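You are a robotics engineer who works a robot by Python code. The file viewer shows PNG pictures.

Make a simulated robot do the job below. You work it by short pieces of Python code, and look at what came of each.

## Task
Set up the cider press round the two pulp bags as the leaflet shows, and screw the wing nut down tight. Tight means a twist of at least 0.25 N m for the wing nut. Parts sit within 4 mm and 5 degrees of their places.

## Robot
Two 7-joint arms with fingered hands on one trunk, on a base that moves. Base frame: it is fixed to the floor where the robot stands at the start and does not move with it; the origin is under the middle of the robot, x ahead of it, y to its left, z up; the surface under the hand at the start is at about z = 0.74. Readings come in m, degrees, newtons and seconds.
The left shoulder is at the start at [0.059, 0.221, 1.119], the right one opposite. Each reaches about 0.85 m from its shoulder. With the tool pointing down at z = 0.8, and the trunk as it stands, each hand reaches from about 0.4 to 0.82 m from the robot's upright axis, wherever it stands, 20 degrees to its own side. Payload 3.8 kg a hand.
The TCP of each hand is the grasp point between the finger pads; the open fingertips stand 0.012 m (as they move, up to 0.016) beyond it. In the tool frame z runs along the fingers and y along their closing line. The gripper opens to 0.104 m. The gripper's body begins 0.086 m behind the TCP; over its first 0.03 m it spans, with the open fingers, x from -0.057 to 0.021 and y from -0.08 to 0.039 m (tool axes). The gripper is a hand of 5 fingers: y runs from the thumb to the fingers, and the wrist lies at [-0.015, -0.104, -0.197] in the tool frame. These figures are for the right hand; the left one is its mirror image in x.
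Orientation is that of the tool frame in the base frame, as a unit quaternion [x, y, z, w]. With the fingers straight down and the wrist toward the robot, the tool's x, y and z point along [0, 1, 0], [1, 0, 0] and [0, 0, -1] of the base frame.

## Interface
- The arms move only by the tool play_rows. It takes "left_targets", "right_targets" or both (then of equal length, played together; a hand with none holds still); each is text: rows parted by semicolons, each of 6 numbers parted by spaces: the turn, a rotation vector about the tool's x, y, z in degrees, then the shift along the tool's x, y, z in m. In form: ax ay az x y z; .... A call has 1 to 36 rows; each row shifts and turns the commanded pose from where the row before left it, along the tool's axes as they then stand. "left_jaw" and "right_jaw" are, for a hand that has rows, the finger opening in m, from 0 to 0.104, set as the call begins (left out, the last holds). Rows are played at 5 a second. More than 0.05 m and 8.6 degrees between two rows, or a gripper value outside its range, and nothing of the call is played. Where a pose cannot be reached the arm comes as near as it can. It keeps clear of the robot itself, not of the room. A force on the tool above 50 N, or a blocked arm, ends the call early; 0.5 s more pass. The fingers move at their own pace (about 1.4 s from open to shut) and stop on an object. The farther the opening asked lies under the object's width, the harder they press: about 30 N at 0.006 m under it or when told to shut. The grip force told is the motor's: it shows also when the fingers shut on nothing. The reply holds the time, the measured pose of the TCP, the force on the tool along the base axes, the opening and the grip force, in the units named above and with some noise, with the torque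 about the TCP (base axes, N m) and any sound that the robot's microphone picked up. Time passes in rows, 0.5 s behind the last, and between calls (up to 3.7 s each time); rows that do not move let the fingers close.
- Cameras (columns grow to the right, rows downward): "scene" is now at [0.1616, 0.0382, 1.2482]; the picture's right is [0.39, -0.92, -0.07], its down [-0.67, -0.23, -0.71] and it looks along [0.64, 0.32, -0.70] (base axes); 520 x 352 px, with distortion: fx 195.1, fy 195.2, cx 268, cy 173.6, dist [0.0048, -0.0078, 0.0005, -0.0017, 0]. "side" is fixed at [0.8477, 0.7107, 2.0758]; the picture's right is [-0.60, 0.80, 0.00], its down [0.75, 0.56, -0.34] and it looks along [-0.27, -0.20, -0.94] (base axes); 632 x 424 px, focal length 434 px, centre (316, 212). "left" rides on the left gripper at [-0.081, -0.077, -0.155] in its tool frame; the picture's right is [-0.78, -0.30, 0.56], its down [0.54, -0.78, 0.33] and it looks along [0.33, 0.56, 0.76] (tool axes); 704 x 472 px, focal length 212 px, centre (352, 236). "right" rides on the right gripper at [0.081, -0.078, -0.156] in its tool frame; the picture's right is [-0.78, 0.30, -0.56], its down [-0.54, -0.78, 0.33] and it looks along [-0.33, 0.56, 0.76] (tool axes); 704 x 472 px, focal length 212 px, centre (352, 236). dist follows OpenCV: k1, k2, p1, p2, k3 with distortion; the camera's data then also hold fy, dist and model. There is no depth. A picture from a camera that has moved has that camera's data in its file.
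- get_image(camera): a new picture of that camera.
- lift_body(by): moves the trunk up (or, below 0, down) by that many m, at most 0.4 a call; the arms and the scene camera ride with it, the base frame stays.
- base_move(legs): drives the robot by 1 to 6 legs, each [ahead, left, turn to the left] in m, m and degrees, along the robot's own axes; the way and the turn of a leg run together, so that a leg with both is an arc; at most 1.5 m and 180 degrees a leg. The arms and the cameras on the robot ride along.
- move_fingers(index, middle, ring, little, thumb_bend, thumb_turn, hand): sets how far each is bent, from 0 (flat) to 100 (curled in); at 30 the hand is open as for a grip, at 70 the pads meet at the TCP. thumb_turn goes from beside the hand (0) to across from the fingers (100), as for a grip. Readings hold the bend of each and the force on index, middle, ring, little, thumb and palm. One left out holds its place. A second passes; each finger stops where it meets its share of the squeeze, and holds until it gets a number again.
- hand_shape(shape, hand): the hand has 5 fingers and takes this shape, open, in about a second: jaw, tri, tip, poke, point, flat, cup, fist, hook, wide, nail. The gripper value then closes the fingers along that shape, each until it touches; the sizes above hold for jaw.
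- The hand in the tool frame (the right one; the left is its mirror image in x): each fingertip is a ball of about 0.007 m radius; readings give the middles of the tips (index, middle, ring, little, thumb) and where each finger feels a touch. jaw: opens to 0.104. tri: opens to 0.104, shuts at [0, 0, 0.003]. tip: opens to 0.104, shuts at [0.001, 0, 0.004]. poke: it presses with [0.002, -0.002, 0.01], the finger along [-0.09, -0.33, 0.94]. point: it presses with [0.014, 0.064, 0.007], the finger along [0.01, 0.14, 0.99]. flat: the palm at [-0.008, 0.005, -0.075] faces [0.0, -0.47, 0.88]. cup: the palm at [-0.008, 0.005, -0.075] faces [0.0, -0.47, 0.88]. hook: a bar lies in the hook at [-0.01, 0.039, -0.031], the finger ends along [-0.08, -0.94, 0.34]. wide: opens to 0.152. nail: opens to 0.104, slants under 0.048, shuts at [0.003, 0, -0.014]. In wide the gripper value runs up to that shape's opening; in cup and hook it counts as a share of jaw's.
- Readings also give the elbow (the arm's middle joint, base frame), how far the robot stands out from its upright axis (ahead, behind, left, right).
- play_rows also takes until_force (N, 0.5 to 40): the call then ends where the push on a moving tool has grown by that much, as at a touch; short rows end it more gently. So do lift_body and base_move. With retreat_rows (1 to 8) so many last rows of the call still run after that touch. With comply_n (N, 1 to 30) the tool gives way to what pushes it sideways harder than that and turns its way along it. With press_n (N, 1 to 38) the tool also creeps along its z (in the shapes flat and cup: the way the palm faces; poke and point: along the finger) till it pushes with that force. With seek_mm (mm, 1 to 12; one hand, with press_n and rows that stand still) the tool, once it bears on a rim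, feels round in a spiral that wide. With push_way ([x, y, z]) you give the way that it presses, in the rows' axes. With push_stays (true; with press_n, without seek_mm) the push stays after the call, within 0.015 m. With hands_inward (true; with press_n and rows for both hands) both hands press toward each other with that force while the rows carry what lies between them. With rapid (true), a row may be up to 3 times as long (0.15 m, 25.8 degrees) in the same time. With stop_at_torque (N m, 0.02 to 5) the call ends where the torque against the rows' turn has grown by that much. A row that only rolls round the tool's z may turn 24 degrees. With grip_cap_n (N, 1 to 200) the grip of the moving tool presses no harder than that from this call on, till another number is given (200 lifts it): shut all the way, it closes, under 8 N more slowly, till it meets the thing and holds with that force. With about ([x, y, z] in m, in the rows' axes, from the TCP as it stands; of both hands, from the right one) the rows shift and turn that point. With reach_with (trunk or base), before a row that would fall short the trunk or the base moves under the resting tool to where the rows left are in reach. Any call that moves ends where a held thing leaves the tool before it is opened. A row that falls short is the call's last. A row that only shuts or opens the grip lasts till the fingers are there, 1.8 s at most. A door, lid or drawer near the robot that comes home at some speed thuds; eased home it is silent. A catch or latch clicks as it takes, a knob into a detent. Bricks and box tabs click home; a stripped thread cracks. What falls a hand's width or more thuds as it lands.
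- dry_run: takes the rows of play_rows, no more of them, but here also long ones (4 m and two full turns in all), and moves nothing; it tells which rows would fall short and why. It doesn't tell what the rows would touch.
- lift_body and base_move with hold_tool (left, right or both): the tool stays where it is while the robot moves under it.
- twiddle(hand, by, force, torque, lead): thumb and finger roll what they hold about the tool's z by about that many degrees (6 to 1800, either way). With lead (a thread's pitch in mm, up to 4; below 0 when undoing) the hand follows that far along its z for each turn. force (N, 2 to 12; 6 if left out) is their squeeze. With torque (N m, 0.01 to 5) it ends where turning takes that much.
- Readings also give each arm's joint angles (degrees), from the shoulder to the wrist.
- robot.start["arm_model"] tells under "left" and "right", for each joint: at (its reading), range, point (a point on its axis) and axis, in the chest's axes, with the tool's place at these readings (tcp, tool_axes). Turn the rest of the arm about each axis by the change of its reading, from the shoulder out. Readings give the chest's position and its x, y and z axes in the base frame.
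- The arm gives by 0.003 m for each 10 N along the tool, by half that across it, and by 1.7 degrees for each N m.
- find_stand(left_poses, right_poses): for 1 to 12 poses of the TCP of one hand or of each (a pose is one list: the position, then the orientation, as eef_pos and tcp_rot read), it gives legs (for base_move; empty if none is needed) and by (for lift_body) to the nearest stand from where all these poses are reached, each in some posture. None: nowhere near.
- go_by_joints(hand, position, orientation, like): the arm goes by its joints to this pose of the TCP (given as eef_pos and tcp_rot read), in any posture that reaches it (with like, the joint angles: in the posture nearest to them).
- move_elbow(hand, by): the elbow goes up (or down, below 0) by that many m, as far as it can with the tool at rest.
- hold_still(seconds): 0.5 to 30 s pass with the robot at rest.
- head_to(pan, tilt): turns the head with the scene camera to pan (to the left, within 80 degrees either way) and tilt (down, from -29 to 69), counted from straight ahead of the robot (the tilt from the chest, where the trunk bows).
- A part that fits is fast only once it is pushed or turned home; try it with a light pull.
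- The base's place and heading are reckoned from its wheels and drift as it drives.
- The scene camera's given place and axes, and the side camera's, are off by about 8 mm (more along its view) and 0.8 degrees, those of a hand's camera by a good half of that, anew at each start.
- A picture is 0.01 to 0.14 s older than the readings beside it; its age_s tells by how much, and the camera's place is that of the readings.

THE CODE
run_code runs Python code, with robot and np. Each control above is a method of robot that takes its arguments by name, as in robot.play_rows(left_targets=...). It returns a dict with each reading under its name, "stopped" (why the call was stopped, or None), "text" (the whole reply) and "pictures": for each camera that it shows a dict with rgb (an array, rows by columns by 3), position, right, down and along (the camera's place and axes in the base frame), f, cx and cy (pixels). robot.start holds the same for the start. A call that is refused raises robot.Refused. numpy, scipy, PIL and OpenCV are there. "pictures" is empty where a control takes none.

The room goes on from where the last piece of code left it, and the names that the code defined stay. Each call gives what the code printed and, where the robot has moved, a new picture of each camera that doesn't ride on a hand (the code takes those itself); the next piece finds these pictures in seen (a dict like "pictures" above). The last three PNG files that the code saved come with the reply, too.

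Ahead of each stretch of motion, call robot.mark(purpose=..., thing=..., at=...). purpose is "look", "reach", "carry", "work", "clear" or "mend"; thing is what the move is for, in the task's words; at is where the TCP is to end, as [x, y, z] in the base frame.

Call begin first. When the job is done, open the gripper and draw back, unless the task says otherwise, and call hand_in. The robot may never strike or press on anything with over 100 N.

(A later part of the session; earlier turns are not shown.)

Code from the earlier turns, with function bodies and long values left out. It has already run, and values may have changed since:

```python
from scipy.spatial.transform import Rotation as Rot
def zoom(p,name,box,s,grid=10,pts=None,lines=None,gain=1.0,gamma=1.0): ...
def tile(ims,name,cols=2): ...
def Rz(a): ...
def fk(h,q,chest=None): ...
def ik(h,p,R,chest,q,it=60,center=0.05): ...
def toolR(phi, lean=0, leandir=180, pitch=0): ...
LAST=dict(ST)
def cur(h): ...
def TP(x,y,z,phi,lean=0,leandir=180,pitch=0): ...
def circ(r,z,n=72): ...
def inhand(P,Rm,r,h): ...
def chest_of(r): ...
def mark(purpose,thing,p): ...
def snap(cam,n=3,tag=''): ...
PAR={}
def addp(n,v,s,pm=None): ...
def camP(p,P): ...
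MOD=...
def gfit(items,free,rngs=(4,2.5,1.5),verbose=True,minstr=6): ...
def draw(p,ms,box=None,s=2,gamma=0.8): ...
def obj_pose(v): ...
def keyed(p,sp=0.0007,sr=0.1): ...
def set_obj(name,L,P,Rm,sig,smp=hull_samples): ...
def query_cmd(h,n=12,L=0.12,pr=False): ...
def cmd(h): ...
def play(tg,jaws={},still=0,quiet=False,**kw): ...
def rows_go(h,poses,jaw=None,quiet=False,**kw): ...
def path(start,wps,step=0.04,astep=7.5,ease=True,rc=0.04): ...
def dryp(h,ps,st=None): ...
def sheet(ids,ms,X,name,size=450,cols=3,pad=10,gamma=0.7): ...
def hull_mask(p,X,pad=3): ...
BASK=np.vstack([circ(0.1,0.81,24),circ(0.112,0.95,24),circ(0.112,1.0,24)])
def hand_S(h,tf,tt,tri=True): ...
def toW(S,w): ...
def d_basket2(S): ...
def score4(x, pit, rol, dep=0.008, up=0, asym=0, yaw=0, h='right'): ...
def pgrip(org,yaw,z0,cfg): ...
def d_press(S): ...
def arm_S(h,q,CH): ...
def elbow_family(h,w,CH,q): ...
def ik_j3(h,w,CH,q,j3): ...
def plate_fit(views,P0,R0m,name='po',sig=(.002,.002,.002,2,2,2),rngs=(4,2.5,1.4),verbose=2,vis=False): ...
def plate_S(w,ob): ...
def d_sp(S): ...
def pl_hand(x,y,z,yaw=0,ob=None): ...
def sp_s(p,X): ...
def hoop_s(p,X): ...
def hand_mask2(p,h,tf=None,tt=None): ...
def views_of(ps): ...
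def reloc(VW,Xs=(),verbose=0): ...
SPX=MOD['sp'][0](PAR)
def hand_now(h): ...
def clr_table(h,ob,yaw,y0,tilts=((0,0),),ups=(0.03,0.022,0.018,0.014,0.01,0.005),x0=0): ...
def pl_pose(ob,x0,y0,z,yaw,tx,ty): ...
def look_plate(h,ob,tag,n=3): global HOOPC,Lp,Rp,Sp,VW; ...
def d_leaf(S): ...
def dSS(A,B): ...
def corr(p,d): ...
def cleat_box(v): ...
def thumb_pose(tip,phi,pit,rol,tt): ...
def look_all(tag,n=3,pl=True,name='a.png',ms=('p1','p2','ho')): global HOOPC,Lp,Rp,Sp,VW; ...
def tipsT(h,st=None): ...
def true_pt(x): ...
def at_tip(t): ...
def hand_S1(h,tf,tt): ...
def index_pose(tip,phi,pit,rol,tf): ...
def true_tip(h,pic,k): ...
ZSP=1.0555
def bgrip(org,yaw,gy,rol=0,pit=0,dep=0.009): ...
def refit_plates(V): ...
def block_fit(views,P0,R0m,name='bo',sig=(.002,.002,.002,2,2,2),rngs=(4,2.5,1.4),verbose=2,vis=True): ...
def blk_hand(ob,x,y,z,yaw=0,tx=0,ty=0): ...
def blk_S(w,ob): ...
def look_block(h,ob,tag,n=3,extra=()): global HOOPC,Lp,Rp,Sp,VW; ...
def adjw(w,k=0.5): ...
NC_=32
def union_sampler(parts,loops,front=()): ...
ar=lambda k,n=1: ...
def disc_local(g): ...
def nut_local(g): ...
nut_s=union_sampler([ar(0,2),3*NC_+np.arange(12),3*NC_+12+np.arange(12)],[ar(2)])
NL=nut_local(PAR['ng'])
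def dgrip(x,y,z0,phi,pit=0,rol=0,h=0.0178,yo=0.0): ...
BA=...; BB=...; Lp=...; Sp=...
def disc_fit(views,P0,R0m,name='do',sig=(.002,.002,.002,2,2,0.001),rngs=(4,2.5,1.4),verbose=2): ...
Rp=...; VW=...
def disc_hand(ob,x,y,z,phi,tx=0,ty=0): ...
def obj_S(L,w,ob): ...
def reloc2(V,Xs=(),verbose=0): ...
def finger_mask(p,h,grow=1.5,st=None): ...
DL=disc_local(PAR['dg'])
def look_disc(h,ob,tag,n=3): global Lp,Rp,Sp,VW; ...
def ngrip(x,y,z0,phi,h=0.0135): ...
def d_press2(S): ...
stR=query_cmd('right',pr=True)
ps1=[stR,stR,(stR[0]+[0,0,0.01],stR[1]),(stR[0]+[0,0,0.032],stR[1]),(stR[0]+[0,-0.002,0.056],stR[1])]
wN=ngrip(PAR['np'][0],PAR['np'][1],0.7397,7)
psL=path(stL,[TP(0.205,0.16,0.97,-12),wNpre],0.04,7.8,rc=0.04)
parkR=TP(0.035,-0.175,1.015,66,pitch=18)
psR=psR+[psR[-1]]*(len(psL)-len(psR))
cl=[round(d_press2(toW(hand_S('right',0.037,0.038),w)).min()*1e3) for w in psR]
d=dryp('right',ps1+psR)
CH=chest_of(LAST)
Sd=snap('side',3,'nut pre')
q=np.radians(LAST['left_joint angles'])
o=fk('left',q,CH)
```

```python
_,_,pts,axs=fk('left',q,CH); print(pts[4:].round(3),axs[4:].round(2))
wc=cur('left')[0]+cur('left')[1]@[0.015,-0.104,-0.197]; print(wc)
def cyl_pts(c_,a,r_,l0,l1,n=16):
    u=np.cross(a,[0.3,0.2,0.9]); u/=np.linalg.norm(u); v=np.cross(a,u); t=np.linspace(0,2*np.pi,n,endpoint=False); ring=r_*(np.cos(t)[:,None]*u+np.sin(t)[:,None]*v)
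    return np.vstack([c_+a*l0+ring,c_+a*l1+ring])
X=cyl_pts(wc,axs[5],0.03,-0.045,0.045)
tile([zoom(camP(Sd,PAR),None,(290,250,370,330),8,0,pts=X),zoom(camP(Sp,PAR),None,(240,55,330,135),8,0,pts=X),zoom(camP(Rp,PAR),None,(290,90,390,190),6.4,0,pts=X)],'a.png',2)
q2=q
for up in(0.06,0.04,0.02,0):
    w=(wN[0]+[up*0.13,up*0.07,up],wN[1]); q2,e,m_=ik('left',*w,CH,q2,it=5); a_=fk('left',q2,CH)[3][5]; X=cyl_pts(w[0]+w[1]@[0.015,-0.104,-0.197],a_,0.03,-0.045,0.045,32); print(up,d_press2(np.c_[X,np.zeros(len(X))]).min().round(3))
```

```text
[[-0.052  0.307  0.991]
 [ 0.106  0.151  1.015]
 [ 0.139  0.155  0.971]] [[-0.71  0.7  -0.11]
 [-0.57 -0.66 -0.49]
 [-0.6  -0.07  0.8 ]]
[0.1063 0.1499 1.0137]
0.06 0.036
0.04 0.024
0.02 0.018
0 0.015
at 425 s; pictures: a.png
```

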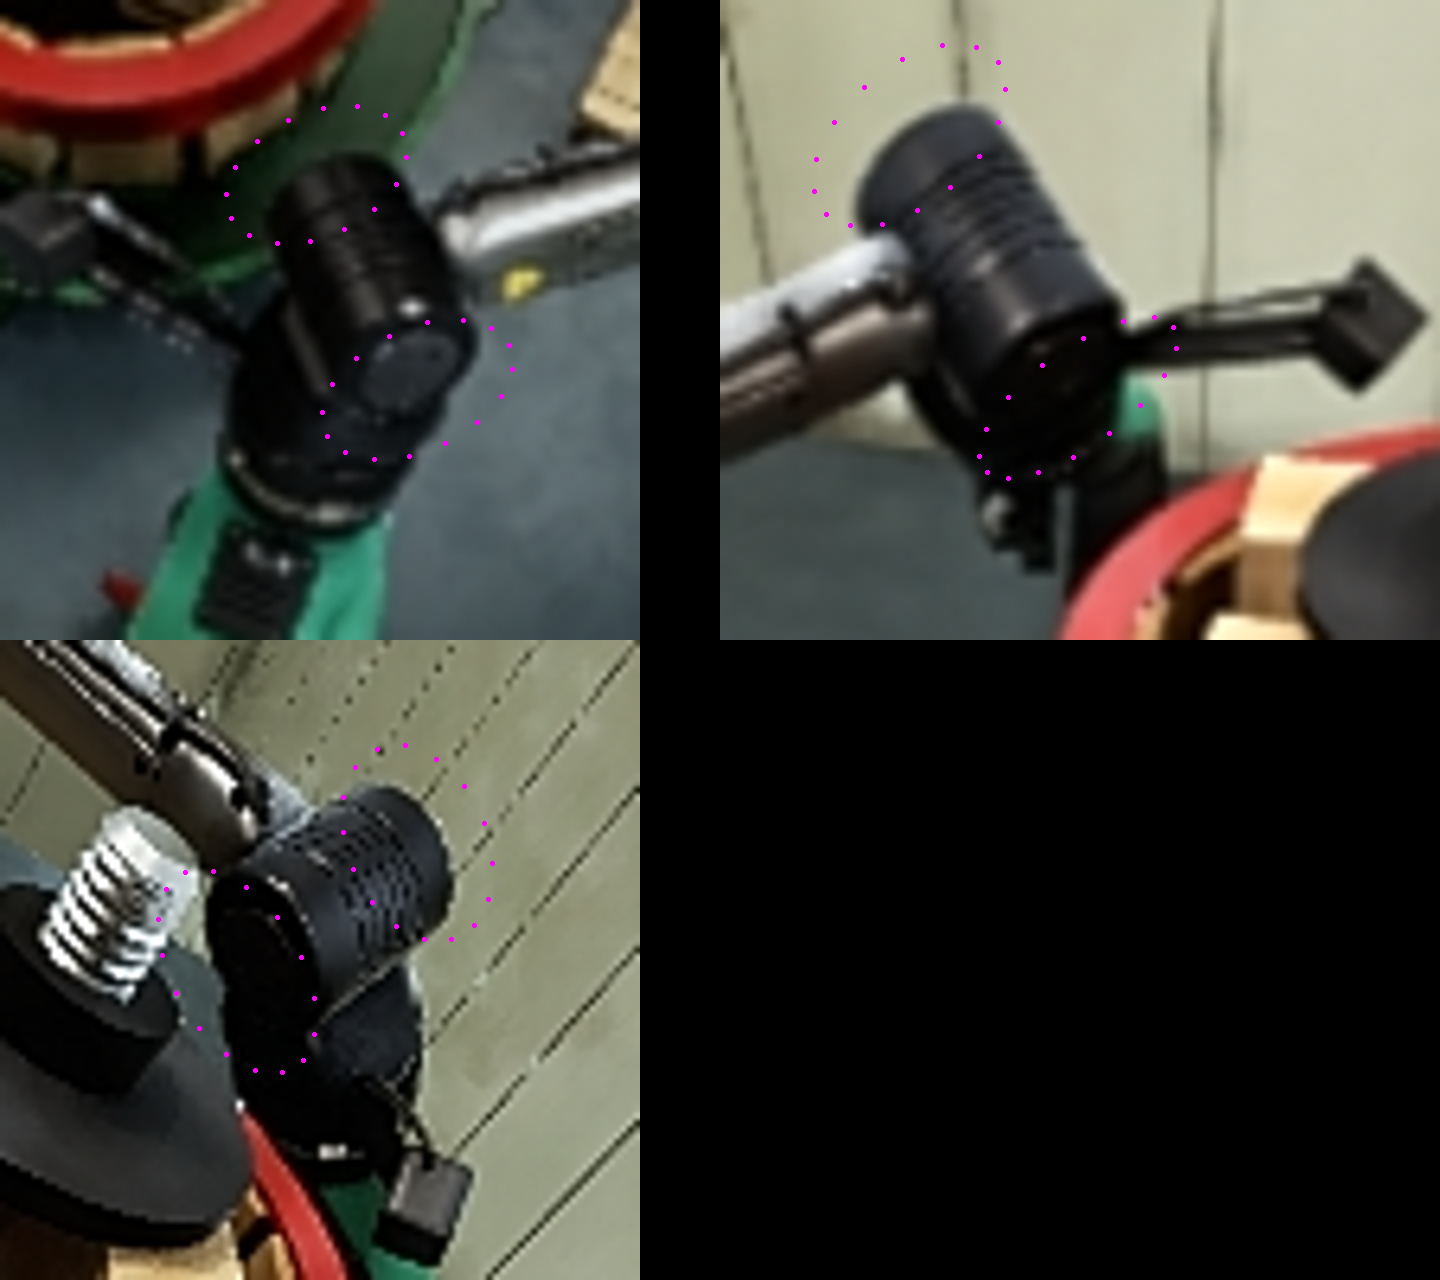

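```python
wg2=(wN[0]+[0.0008,0.0005,0.0007],wN[1])
ps=path(cmd('left'),[((wg2[0]+[0.003,0.0015,0.03]),wg2[1],0.025),((wg2[0]+[0,0,0.012]),wg2[1],0.02),(wg2[0],wg2[1],0.008)],0.025,7.5,rc=0.005)
r=rows_go('left',ps)
def nut_fit(views,P0,R0m,name='no',sig=(.002,.002,.002,2,2,4),rngs=(4,2.5,1.4),verbose=2):
    c0=np.array([0,0,0.015]); set_obj(name,NL-c0,P0+R0m@c0,R0m,list(sig),nut_s)
    gfit([(v,[name]) for v in views],[name],rngs=rngs,verbose=verbose); P_,R_=obj_pose(PAR[name]); return P_-R_@c0,R_
if not r['stopped'] and np.linalg.norm(r['left_contact_force'])<2.5:
    er=cur('left')[0]+[-0.0006,-0.0007,-0.0005]-wN[0]; print('true error',er)
    wg3=(wg2[0]-np.clip(er*0.5,-0.002,0.002),wg2[1])
    r=play({'left':[wg3]},{'left':0.0},grip_cap_n=20)
    print(r['left_fingertips'],r.get('left_touch'))
    ff=r['left_finger forces']
    if ff[4]>10 and min(ff[:2])>2:
        obN=inhand(np.r_[PAR['np'][:2],0.7397],Rz(PAR['np'][2]),LAST,'left')
        stL=cmd('left')
        mark('carry','wing nut',ngrip(0,0,1.051,55)[0])
        r=rows_go('left',[(stL[0]+[0.001,0.0005,0.007],stL[1]),(stL[0]+[0.004,0.002,0.022],stL[1]),(stL[0]+[0.008,0.004,0.045],stL[1])])
        Lp=snap('left',3,'nut up'); keyed(Lp); p,R=cur('left')
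        P,Rm=nut_fit([Lp],p+R@obN[0],R@obN[1],sig=(.002,.002,.002,3,3,5),rngs=(5,3,2,1.4)); ob3=inhand(P,Rm,LAST,'left')
        print(obN[0],ob3[0],Rm[:,2])
        sheet([Lp],['no'],MOD['no'][0](PAR),'b.png',size=800,cols=1,pad=30,gamma=0.7)
```

```text
left T [0.204  0.1436 0.7574] phi 6.8 z [-0.001 -0.004 -1.   ] F [ 0.  -0.6  0.6] M [ 0.03 -0.02  0.  ] w 0.0567 g 0.0
   q [74.2, 40.8, -68.5, 84.9, 38.0, -67.8, 58.2] ff [0.0, 0.1, 0.0, 0.0, 0.0, 0.0] bend [48.0, 48.0, 95.0, 96.0, 49.0, 100.0] elbow [-0.152  0.358  0.969]
t 426.5 | left joints allow a turn about the tool's z of: [100.0, -90.0]
   err mm [-0.6  0.1  0. ] deg [-0.24  0.09 -0.15]
true error [-0.0004 -0.0001  0.0002]
left T [0.2042 0.1434 0.757 ] phi 6.8 z [-0.001 -0.004 -1.   ] F [-0.1  0.2  0. ] M [ 0.    0.02 -0.01] w 0.0262 g 20.0
   q [74.2, 40.8, -68.5, 84.8, 37.9, -67.8, 58.2] ff [9.3, 8.7, 0.0, 0.0, 17.9, 0.0] bend [60.0, 62.0, 99.0, 100.0, 58.0, 100.0] elbow [-0.152  0.358  0.969]
t 428.6 | left joints allow a turn about the tool's z of: [100.0, -90.0]
   err mm [-0.6 -0.2 -0.3] deg [-0.24  0.09 -0.15]
[[-0.0082, 0.0199, 0.0045], [0.0107, 0.0183, 0.0043], [0.0251, -0.0069, -0.0607], [0.0361, -0.0074, -0.0671], [-0.0002, -0.0223, 0.0028]] [[-0.0058, 0.016, 0.0041], [0.0068, 0.0146, 0.0045], None, None, [-0.0003, -0.0182, 0.003]]
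left T [0.2115 0.1489 0.802 ] phi 6.8 z [-0.001 -0.004 -1.   ] F [ 0.6 -0.6 -1.9] M [-0.04 -0.01  0.03] w 0.0261 g 20.4
   q [77.5, 41.3, -65.9, 85.5, 41.1, -71.9, 54.9] ff [9.2, 9.1, 0.0, 0.0, 18.1, 0.0] bend [60.0, 61.0, 100.0, 100.0, 57.0, 100.0] elbow [-0.149  0.359  0.98 ]
t 429.7 | left joints allow a turn about the tool's z of: [100.0, -90.0]
   err mm [-1.2  1.3 -0.3] deg [-0.24  0.09 -0.15]
no [ 0.2115  0.1483  0.7987  0.169  -0.4308 93.8088] sd [0.0006 0.0006 0.0012 0.9708 1.4013 1.1476]
  left nut up [('no', 53, 0.09)]
[-0.0003 -0.0004  0.0173] [-0.0006  0.      0.0183] [-0.0075 -0.0029  1.    ]
at 430 s; pictures: scene, side, b.png
```

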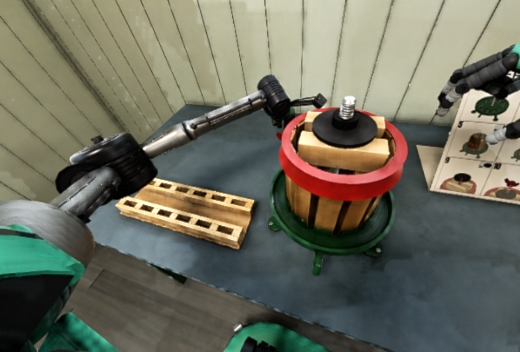

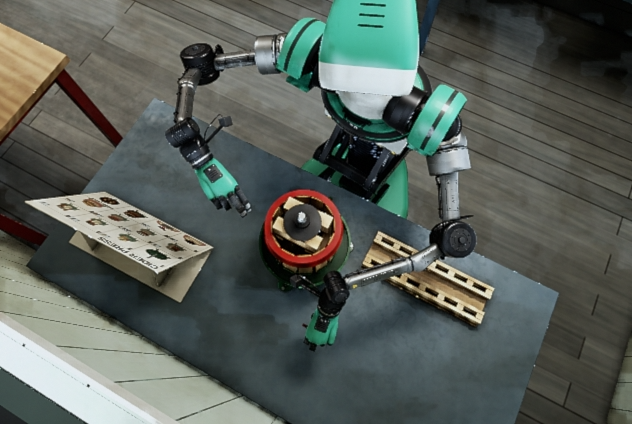

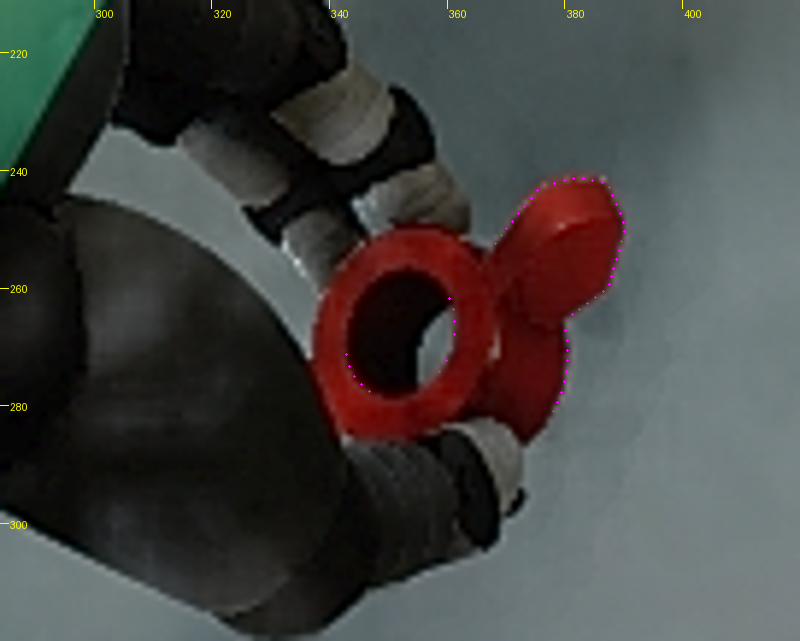

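```python
obN=ob3; stL=cmd('left'); tfL,ttL=hand_now('left'); qL=np.radians(LAST['left_joint angles']); CH=chest_of(LAST)
PH0=55
whov=disc_hand(obN,0,0,1.063,PH0)
wps=[(stL[0]+[0.012,0.008,0.11],stL[1]),disc_hand(obN,0.16,0.115,1.05,18),disc_hand(obN,0.02,0.015,1.085,PH0-3),whov+(0.018,)]
ps=path(stL,wps,0.04,7.5,rc=0.03)
SR=toW(hand_S('right',0.037,0.038),cur('right')); q=qL; cl=[]
for w in ps:
    q,e,m_=ik('left',*w,CH,q,it=10); S=toW(hand_S('left',tfL,ttL),w)
    cl.append((round(d_press2(S).min()*1e3),round(d_press2(obj_S(NL,w,obN)).min()*1e3),round(d_press2(arm_S('left',q,CH)).min()*1e3),round(dSS(S,SR)*1e3),round(m_)))
print(cl)
low=disc_hand(obN,0,0,1.051,PH0)
strk=[(low[0],Rz(-a)@low[1]) for a in np.arange(15,211,15)]
print(dryp('left',ps+[low]+strk))
```

```text
[(26, 100, 44, 193, 41), (47, 110, 70, 194, 37), (78, 124, 95, 198, 34), (102, 133, 115, 197, 29), (103, 118, 131, 192, 22), (95, 103, 147, 194, 17), (92, 95, 163, 201, 11), (92, 90, 170, 199, 4), (80, 78, 165, 183, 0), (74, 67, 168, 167, 0), (50, 54, 179, 155, 0), (35, 30, 191, 142, 0), (31, 23, 196, 131, 0), (21, 12, 191, 124, 0), (18, 10, 188, 121, 0)]
every row is in reach
at 430 s; pictures: scene, side
```

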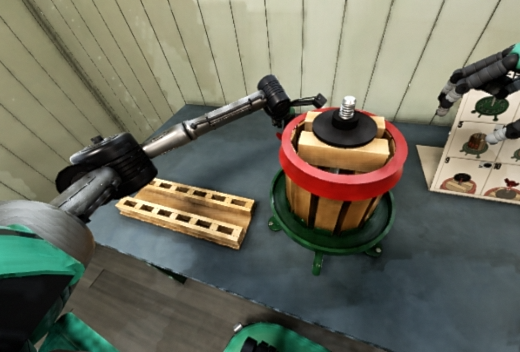

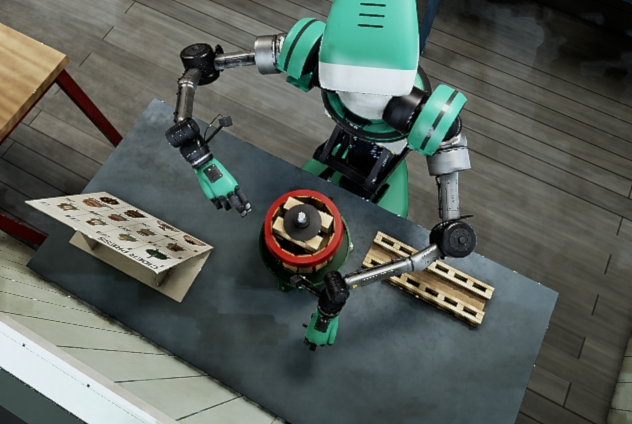

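```python
r=rows_go('left',ps)
XD=DL+PD
def look_nut(P0,R0m,tag,n=3,h='left',sig=(.002,.002,.002,2,2,5),rngs=(4,3,2,1.4),own=True):
    global Lp,Rp,Sp,VW
    Lp=snap('left',n,tag); Rp=snap('right',n,tag); Sp=snap('scene',n,tag)
    VW=views_of([Lp,Rp,Sp]); Xp=NL@R0m.T+P0
    for v in VW:
        q=hull_mask(v,Xp,3); qd=hull_mask(q,XD,2); qb=hull_mask(hull_mask(qd,BA,2),BB,2)
        try: gfit([(hull_mask(q,BASK),['rim','tab','leaf']),(qb,['ho']),(qd,['b1'] if v['cam']=='scene' else ['b1','b2']),(hull_mask(q,np.vstack([circ(0.012,1.027),circ(0.012,ZSP)]),1),['d1'])],[v['key']],rngs=(2.5,1.5),verbose=0)
        except ValueError: print('no reloc',v['cam'])
    V=[finger_mask(Rp,h),finger_mask(Sp,h)]+([Lp] if own else [])
    P,Rm=nut_fit(V,P0,R0m,sig=sig,rngs=rngs); print('nut underside',P,'axis',Rm[:,2],'wings %.1f'%PAR['no'][5])
    sheet([Lp,Rp,Sp],['no','d1'],np.vstack([XD,Xp,circ(0.06,1.07)]),'a.png',size=700,cols=2,pad=8,gamma=0.7)
    return P,Rm
p,R=cur('left'); P,Rm=look_nut(p+R@obN[0],R@obN[1],'nut hover')
for v in VW: print(v['cam'],PAR[v['key']].round(4))
```

```text
left T [-0.0005  0.0013  1.0816] phi 55.1 z [-0.008 -0.014 -1.   ] F [ 0.2 -0.4 -2.3] M [-0.    0.04  0.02] w 0.0248 g 19.5
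   q [147.2, 16.0, -103.6, 94.4, 104.0, -111.7, 127.4] ff [9.3, 9.1, 0.0, 0.0, 17.4, 0.0] bend [61.0, 62.0, 100.0, 100.0, 58.0, 100.0] elbow [-0.166  0.241  1.271]
t 433.3 | left joints allow a turn about the tool's z of: [220.0, -60.0]
   err mm [-0.   0.8  0.3] deg [-0.15  0.41  0.12]
no [ -0.0019   0.001    1.0791  -0.948    1.5223 140.966 ] sd [0.0002 0.0003 0.0002 0.8362 0.6761 0.5864]
  right nut hover [('no', 97, 0.25)]
  scene nut hover [('no', 43, 0.89)]
  left nut hover [('no', 53, 0.31)]
nut underside [-0.0023  0.0008  1.0641] axis [0.0266 0.0165 0.9995] wings 141.0
left [-0.0012  0.0004  0.0016 -0.0007  0.005  -0.0012]
right [ 0.0011 -0.0008  0.0005 -0.0015 -0.0017  0.0027]
scene [-0.0001  0.0004 -0.0002  0.0013  0.0036  0.0049]
at 433 s; pictures: scene, side, a.png
```

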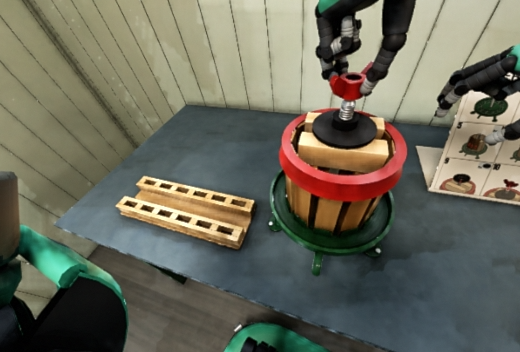

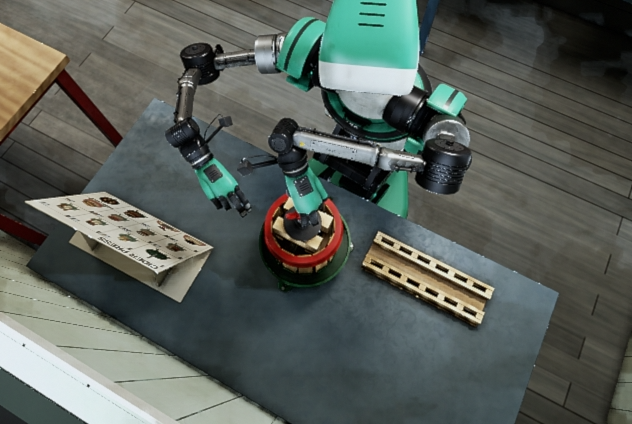

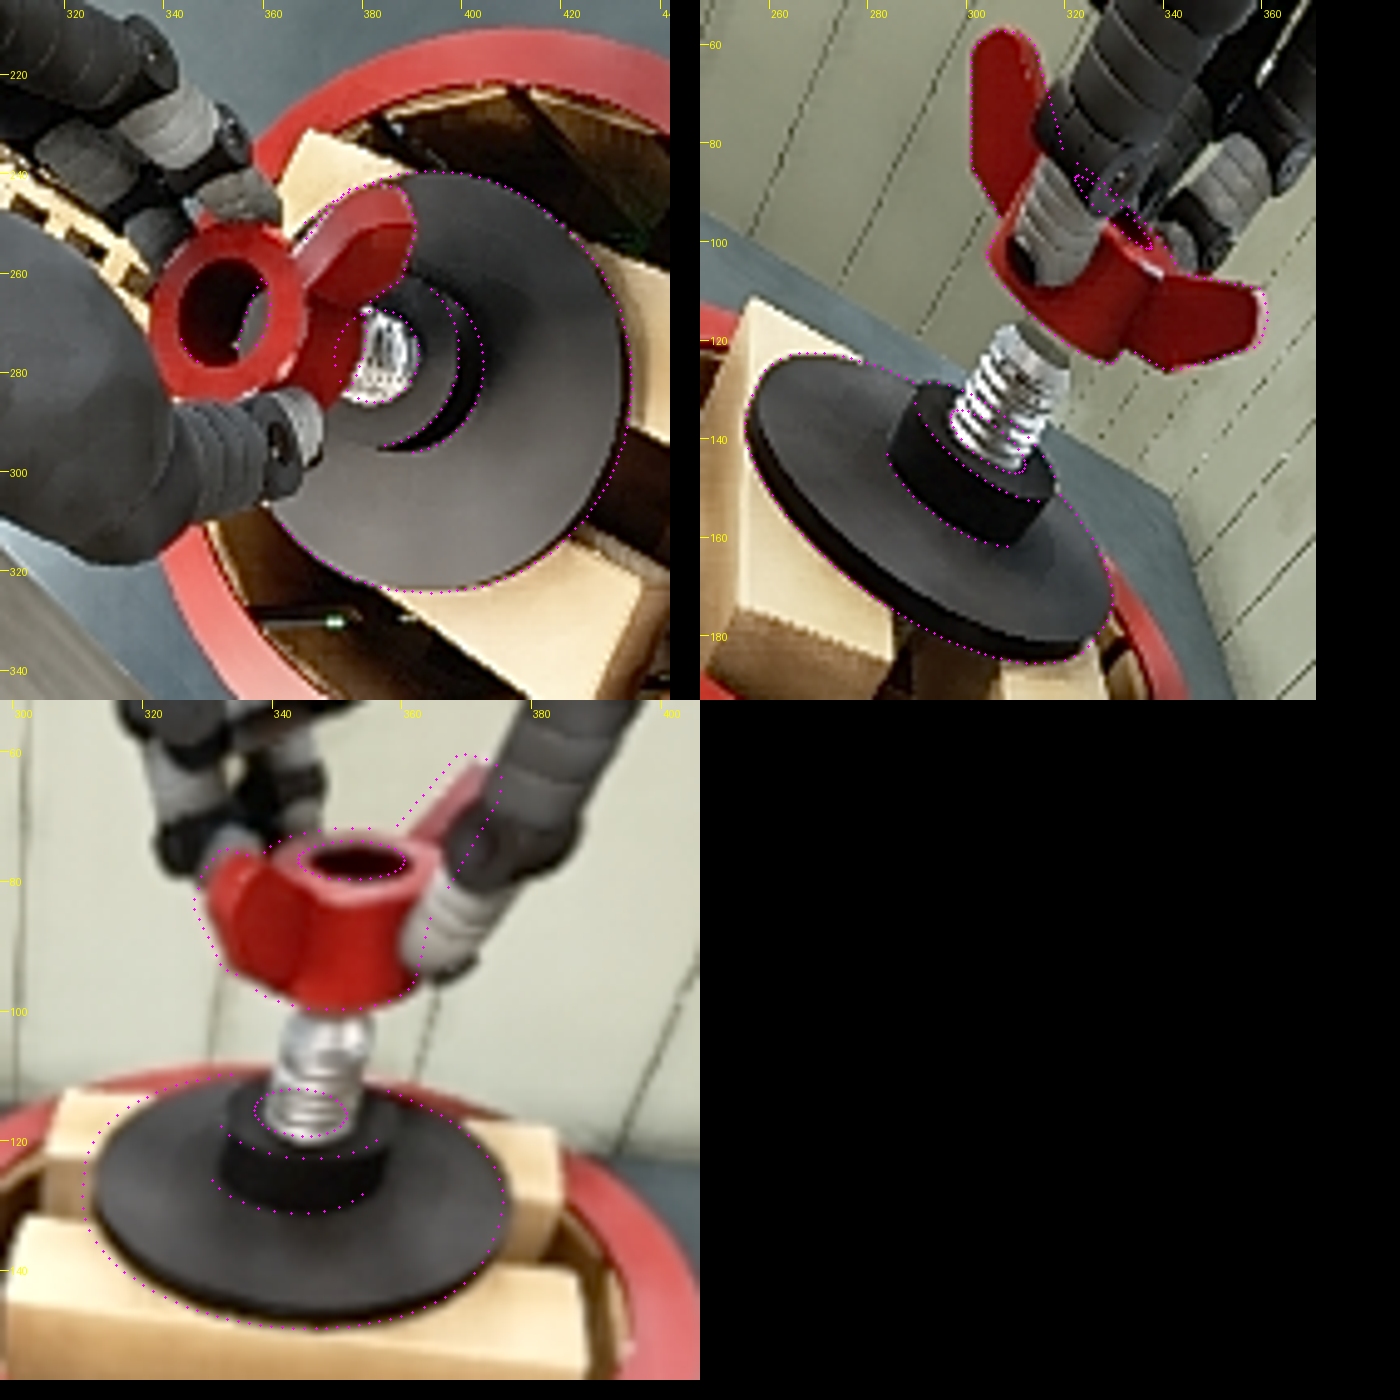

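```python
def spt_local(v): return np.vstack([circ(v[2],1.03,NC_),circ(v[2],v[3],NC_),circ(v[4],v[5],NC_)])+[v[0],v[1],0]
def spt_s(p,X):
    i,j,t=union_sampler([np.arange(3*NC_)],[])(p,X); k=~((i<NC_)&(j<NC_)); return i[k],j[k],t[k]
spt_s.__name__='s'
addp('spt',np.array([0.0004,0.0002,0.0098,1.051,0.0075,1.0552]),[.001,.001,.0004,.001,.0004,.001]); MOD['spt']=(lambda P_:spt_local(P_['spt']),spt_s)
def fm(p,h='left'):
    keyed(p,*((0.002,0.3) if p['cam']=='scene' else (0.001,0.15)))
    return p if p['cam']==h else finger_mask(p,h)
def joint_nut(pics,P0,R0m,sig=(.002,.002,.002,2,2,5),rngs=(4,3,2,1.4),spt=True,free=(),h='left'):
    c0=np.array([0,0,0.015]); set_obj('no',NL-c0,P0+R0m@c0,R0m,list(sig),nut_s); Xp=NL@R0m.T+P0; items=[]; ref=[]
    for p_ in pics:
        v=fm(p_,h); q=hull_mask(v,Xp,3); qd=hull_mask(q,XD,2); qb=hull_mask(hull_mask(qd,BA,2),BB,2)
        it=[(hull_mask(q,BASK),['rim','tab']),(qb,['ho']),(qd,['b1'] if v['cam']=='scene' else ['b1','b2']),(hull_mask(q,np.vstack([circ(0.012,1.027),circ(0.012,ZSP)]),1),['d1'])]
        if spt: it.append((hull_mask(v,Xp,1),['spt']))
        gfit(it,[v['key']],rngs=(4,2.5,1.5),verbose=0); ref+=it; items.append((v,['no']))
    gfit(items,['no'],rngs=rngs,verbose=0)
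    gfit(items+ref,['no']+list(free)+[p_['key'] for p_ in pics],rngs=(1.5,),verbose=0)
    P_,R_=obj_pose(PAR['no']); P_=P_-R_@c0
    print('nut underside',P_,'axis',R_[:,2],'wings %.1f'%PAR['no'][5],[(n,PAR[n].round(4)) for n in free])
    sheet(pics,['no','d1']+(['spt'] if spt else []),np.vstack([XD,Xp,circ(0.05,1.07)]),'a.png',size=700,cols=2,pad=8,gamma=0.7)
    return P_,R_
p,R=cur('left')
P,Rm=joint_nut([Lp,Rp,Sp],p+R@obN[0],R@obN[1],free=['spt'])
for v in (Lp,Rp,Sp): print(v['cam'],PAR[v['key']].round(4))
print(inhand(P,Rm,LAST,'left'))
```

```text
Traceback (most recent call last):
  File "code238", line 23, in <module>
    P,Rm=joint_nut([Lp,Rp,Sp],p+R@obN[0],R@obN[1],free=['spt'])
         ~~~~~~~~~^^^^^^^^^^^^^^^^^^^^^^^^^^^^^^^^^^^^^^^^^^^^^
  File "code238", line 12, in joint_nut
    v=fm(p_,h); q=hull_mask(v,Xp,3); qd=hull_mask(q,XD,2); qb=hull_mask(hull_mask(qd,BA,2),BB,2)
                  ~~~~~~~~~^^^^^^^^
  File "code131", line 3, in hull_mask
    h=cv2.convexHull(proj(c,X).astype(np.float32)).astype(np.int32); cv2.fillPoly(m,[h],1); cv2.polylines(m,[h],True,1,2*pad); q['mask']=m; return q
                                                                     ~~~~~~~~~~~~^^^^^^^^^
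cv2.error: OpenCV(4.12.0) :-1: error: (-5:Bad argument) in function 'fillPoly'
> Overload resolution failed:
>  - img data type = bool is not supported
>  - Expected Ptr<cv::UMat> for argument 'img'
at 433 s; pictures: none, as the robot has not moved
```

```python
def fm(p,h='left'):
    keyed(p,*((0.002,0.3) if p['cam']=='scene' else (0.001,0.15)))
    if p['cam']==h: return p
    q=finger_mask(p,h); q['mask']=q['mask'].astype(np.uint8); return q
p,R=cur('left')
P,Rm=joint_nut([Lp,Rp,Sp],p+R@obN[0],R@obN[1],free=['spt'])
for v in (Lp,Rp,Sp): print(v['cam'],PAR[v['key']].round(4))
print(inhand(P,Rm,LAST,'left'))
```

```text
nut underside [-0.0023  0.001   1.064 ] axis [0.0268 0.0207 0.9994] wings 140.6 [('spt', array([0.0001, 0.0003, 0.0099, 1.051 , 0.0075, 1.0553]))]
left [-0.0012  0.0003  0.0016 -0.0011  0.0048 -0.0019]
right [ 0.0012 -0.0008  0.0006 -0.0011 -0.0018  0.002 ]
scene [-0.0021 -0.0009  0.0004 -0.0013  0.0037  0.0033]
(array([ 0.0013, -0.001 ,  0.0177]), array([[ 0.9968,  0.0795, -0.0118],
       [ 0.0797, -0.9967,  0.0163],
       [-0.0104, -0.0172, -0.9998]]))
at 433 s; pictures: a.png
```

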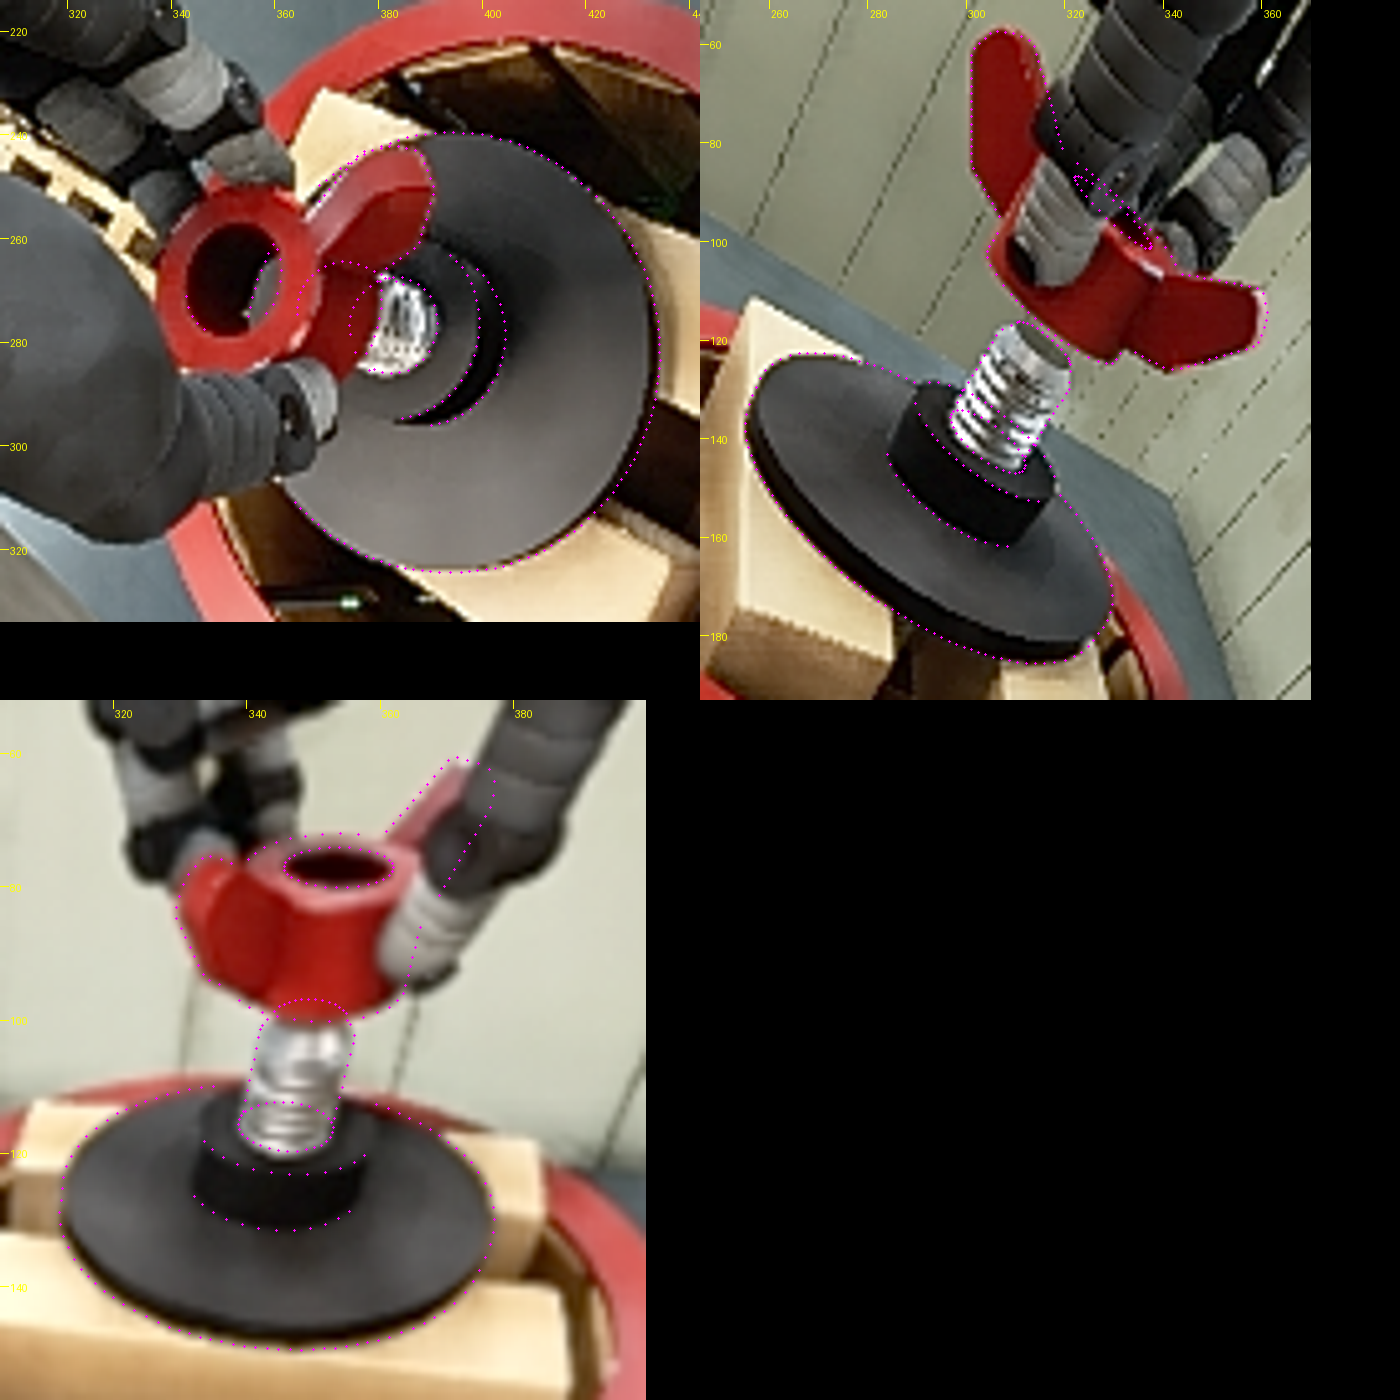

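```python
obN=inhand(P,Rm,LAST,'left'); e_=cur('left')[0]-cmd('left')[0]; Re_=cur('left')[1]@cmd('left')[1].T
R0=toolR(PH0); obv=(obN[0],Rot.from_rotvec(0.4*Rot.align_vectors([obN[1][:,2]],[[0,0,-1]])[0].as_rotvec()).as_matrix()@np.diag([1,-1,-1.]))
w1=adjw(disc_hand(obv,0.0001,0.0003,1.059,PH0)); w2=adjw(disc_hand(obv,0.0001,0.0003,1.047,PH0)); print(w1[1][:,2])
ps=[(0.5*(cmd('left')[0]+w1[0]),w1[1]),w1]+path(w1,[w2+(0.002,)],0.002,2,rc=0.001,ease=False)
r=rows_go('left',ps,until_force=3)
print(r.get('left_touch'),r['left_fingertips'])
def see_nut(P0,R0m,tag,**kw):
    global Lp,Rp,Sp
    Lp=snap('left',3,tag); Rp=snap('right',3,tag); Sp=snap('scene',3,tag)
    return joint_nut([Lp,Rp,Sp],P0,R0m,**kw)
p,R=cur('left'); P,Rm=see_nut(p+R@obN[0],R@obN[1],'nut on',spt=False)
```

```text
[ 0.0148  0.0052 -0.9999]
STOPPED: stopped in row 8 (left hand): the force on the tool changed by as much as was asked; the commanded pose now lies on the row's line, as far along as the tool got
left T [0.0018 0.0013 1.0674] phi 55.0 z [ 0.009  0.001 -1.   ] F [-2.2 -0.3 -2. ] M [0.   0.03 0.  ] w 0.0249 g 19.8
   q [148.7, 14.9, -107.1, 95.9, 104.6, -108.6, 128.4] ff [9.4, 10.5, 0.1, 0.1, 18.9, 0.1] bend [61.0, 61.0, 100.0, 100.0, 58.0, 100.0] elbow [-0.17   0.235  1.274]
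t 435.6 | left joints allow a turn about the tool's z of: [230.0, -70.0] / stopped in row 8 (left hand): the force on the tool changed by as much as was asked; the commanded pose now lies on the row's line, as far along as the tool got
[[-0.0062, 0.0148, 0.0044], [0.006, 0.0146, 0.0041], None, None, [0.0003, -0.0193, 0.0036]] [[-0.0086, 0.0192, 0.0046], [0.0091, 0.0187, 0.0038], [0.0249, -0.005, -0.0647], [0.037, -0.006, -0.0706], [0.0007, -0.0224, 0.0032]]
nut underside [0.0006 0.0003 1.0489] axis [ 0.0408 -0.001   0.9992] wings 139.9 []
at 436 s; pictures: scene, side, a.png
```

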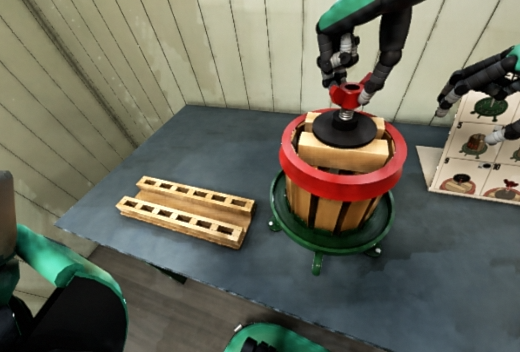

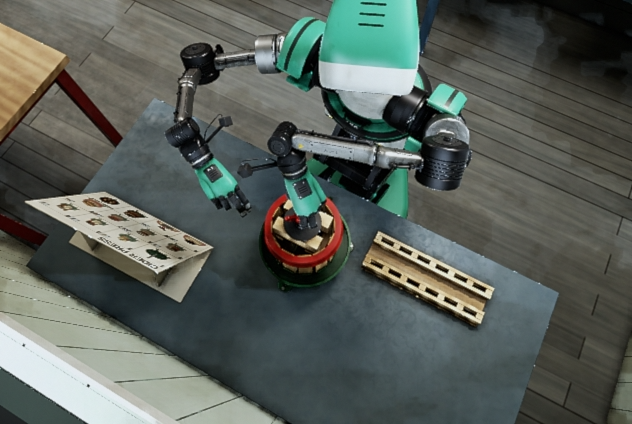

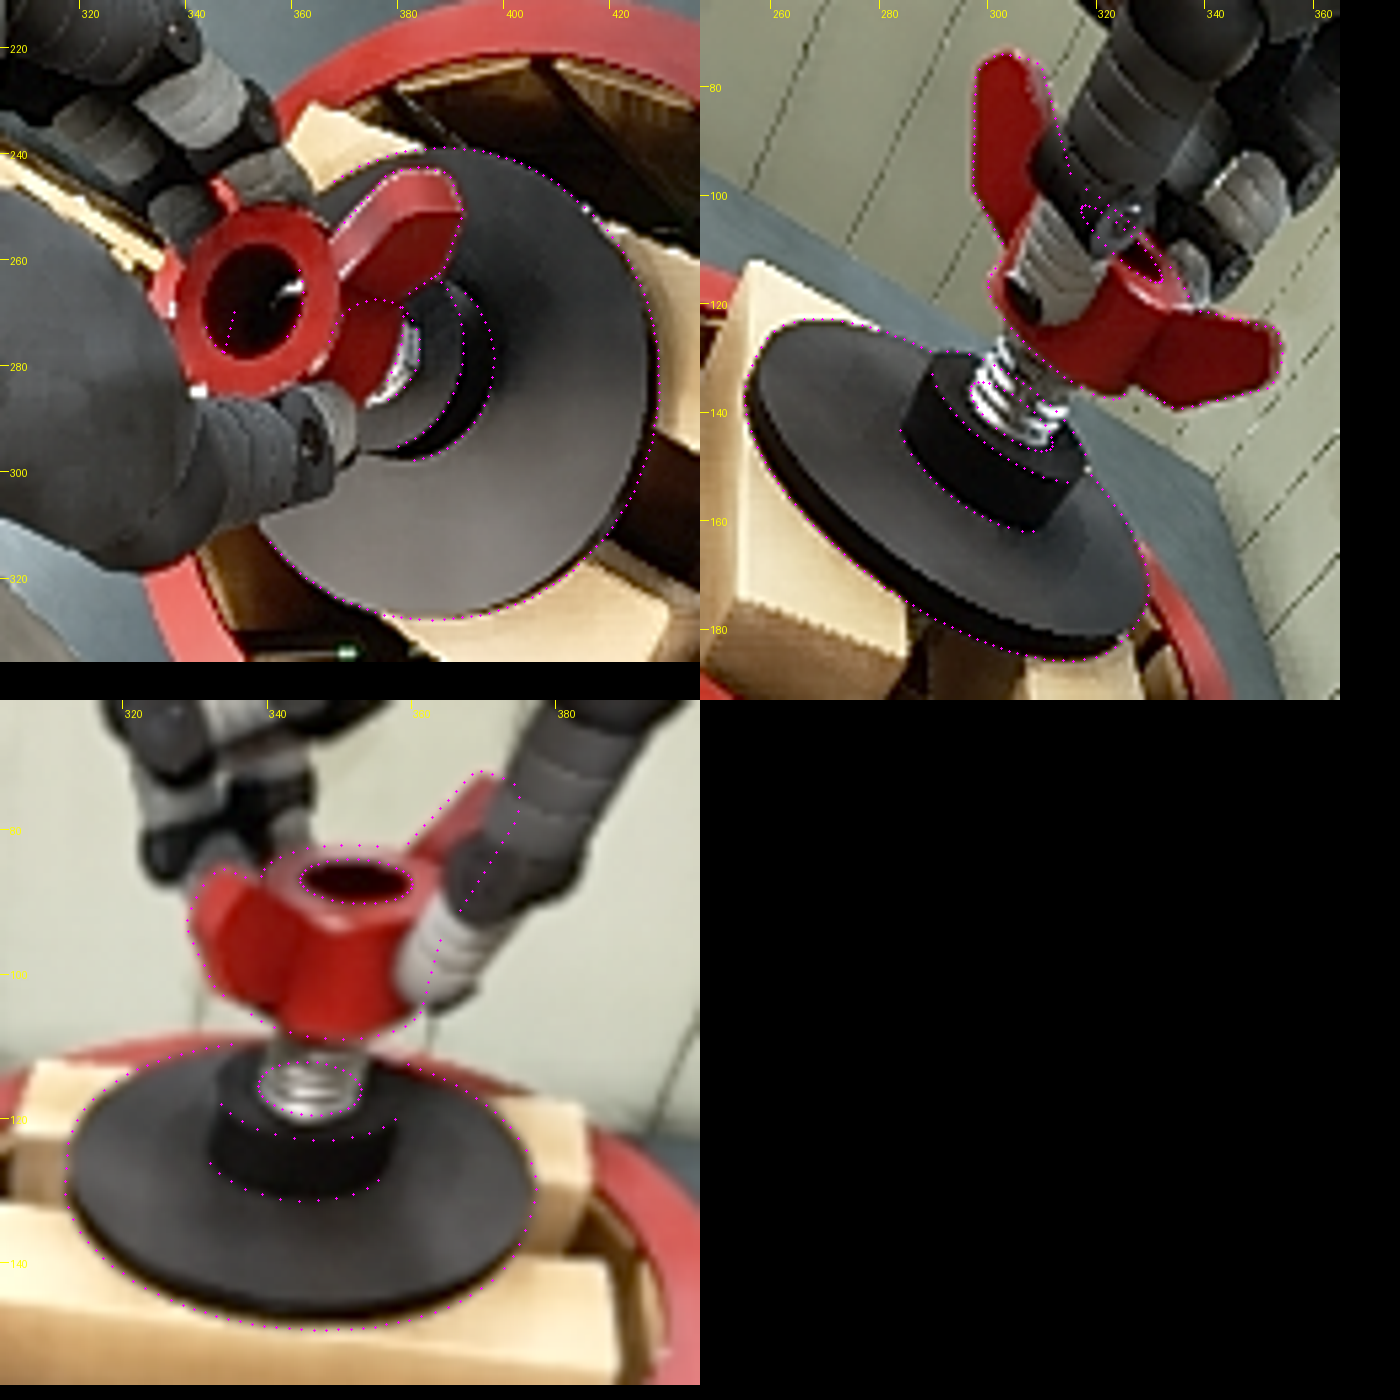

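```python
stL=query_cmd('left',pr=True)
mark('work','wing nut',np.array([0,0,1.045]))
Rv=toolR(PH0)
w=(stL[0]+[-0.0013,-0.0002,0],Rot.from_rotvec(0.6*Rot.from_matrix(Rv@cur('left')[1].T).as_rotvec()).as_matrix()@stL[1])
r=play({'left':[w,w,w]},press_n=3.5)
print(r['left_fingertips'])
p,R=cur('left'); P,Rm=see_nut(p+R@obN[0],R@obN[1],'nut pressed',spt=False)
```

```text
cmd left 12 [0.0022 0.0003 1.068 ] meas-cmd mm [-0.4  1.1 -0.6] deg [-0.21  0.27  0.08] res 0.12
left T [0.002  0.0011 1.0628] phi 55.0 z [ 0.01   0.003 -1.   ] F [-0.9  1.1 -1. ] M [0.   0.   0.02] w 0.0249 g 20.0
   q [148.5, 15.0, -107.2, 96.5, 104.5, -108.3, 129.0] ff [10.3, 9.5, 0.0, 0.0, 18.2, 0.1] bend [60.0, 62.0, 100.0, 100.0, 58.0, 100.0] elbow [-0.166  0.239  1.276]
t 436.5 | left joints allow a turn about the tool's z of: [240.0, -70.0]
[[-0.0086, 0.0204, 0.004], [0.01, 0.0178, 0.0042], [0.0249, -0.005, -0.0647], [0.037, -0.006, -0.0706], [0.0004, -0.0226, 0.0034]]
nut underside [0.0004 0.     1.0455] axis [ 0.0349 -0.0056  0.9994] wings 142.0 []
at 436 s; pictures: scene, side, a.png
```

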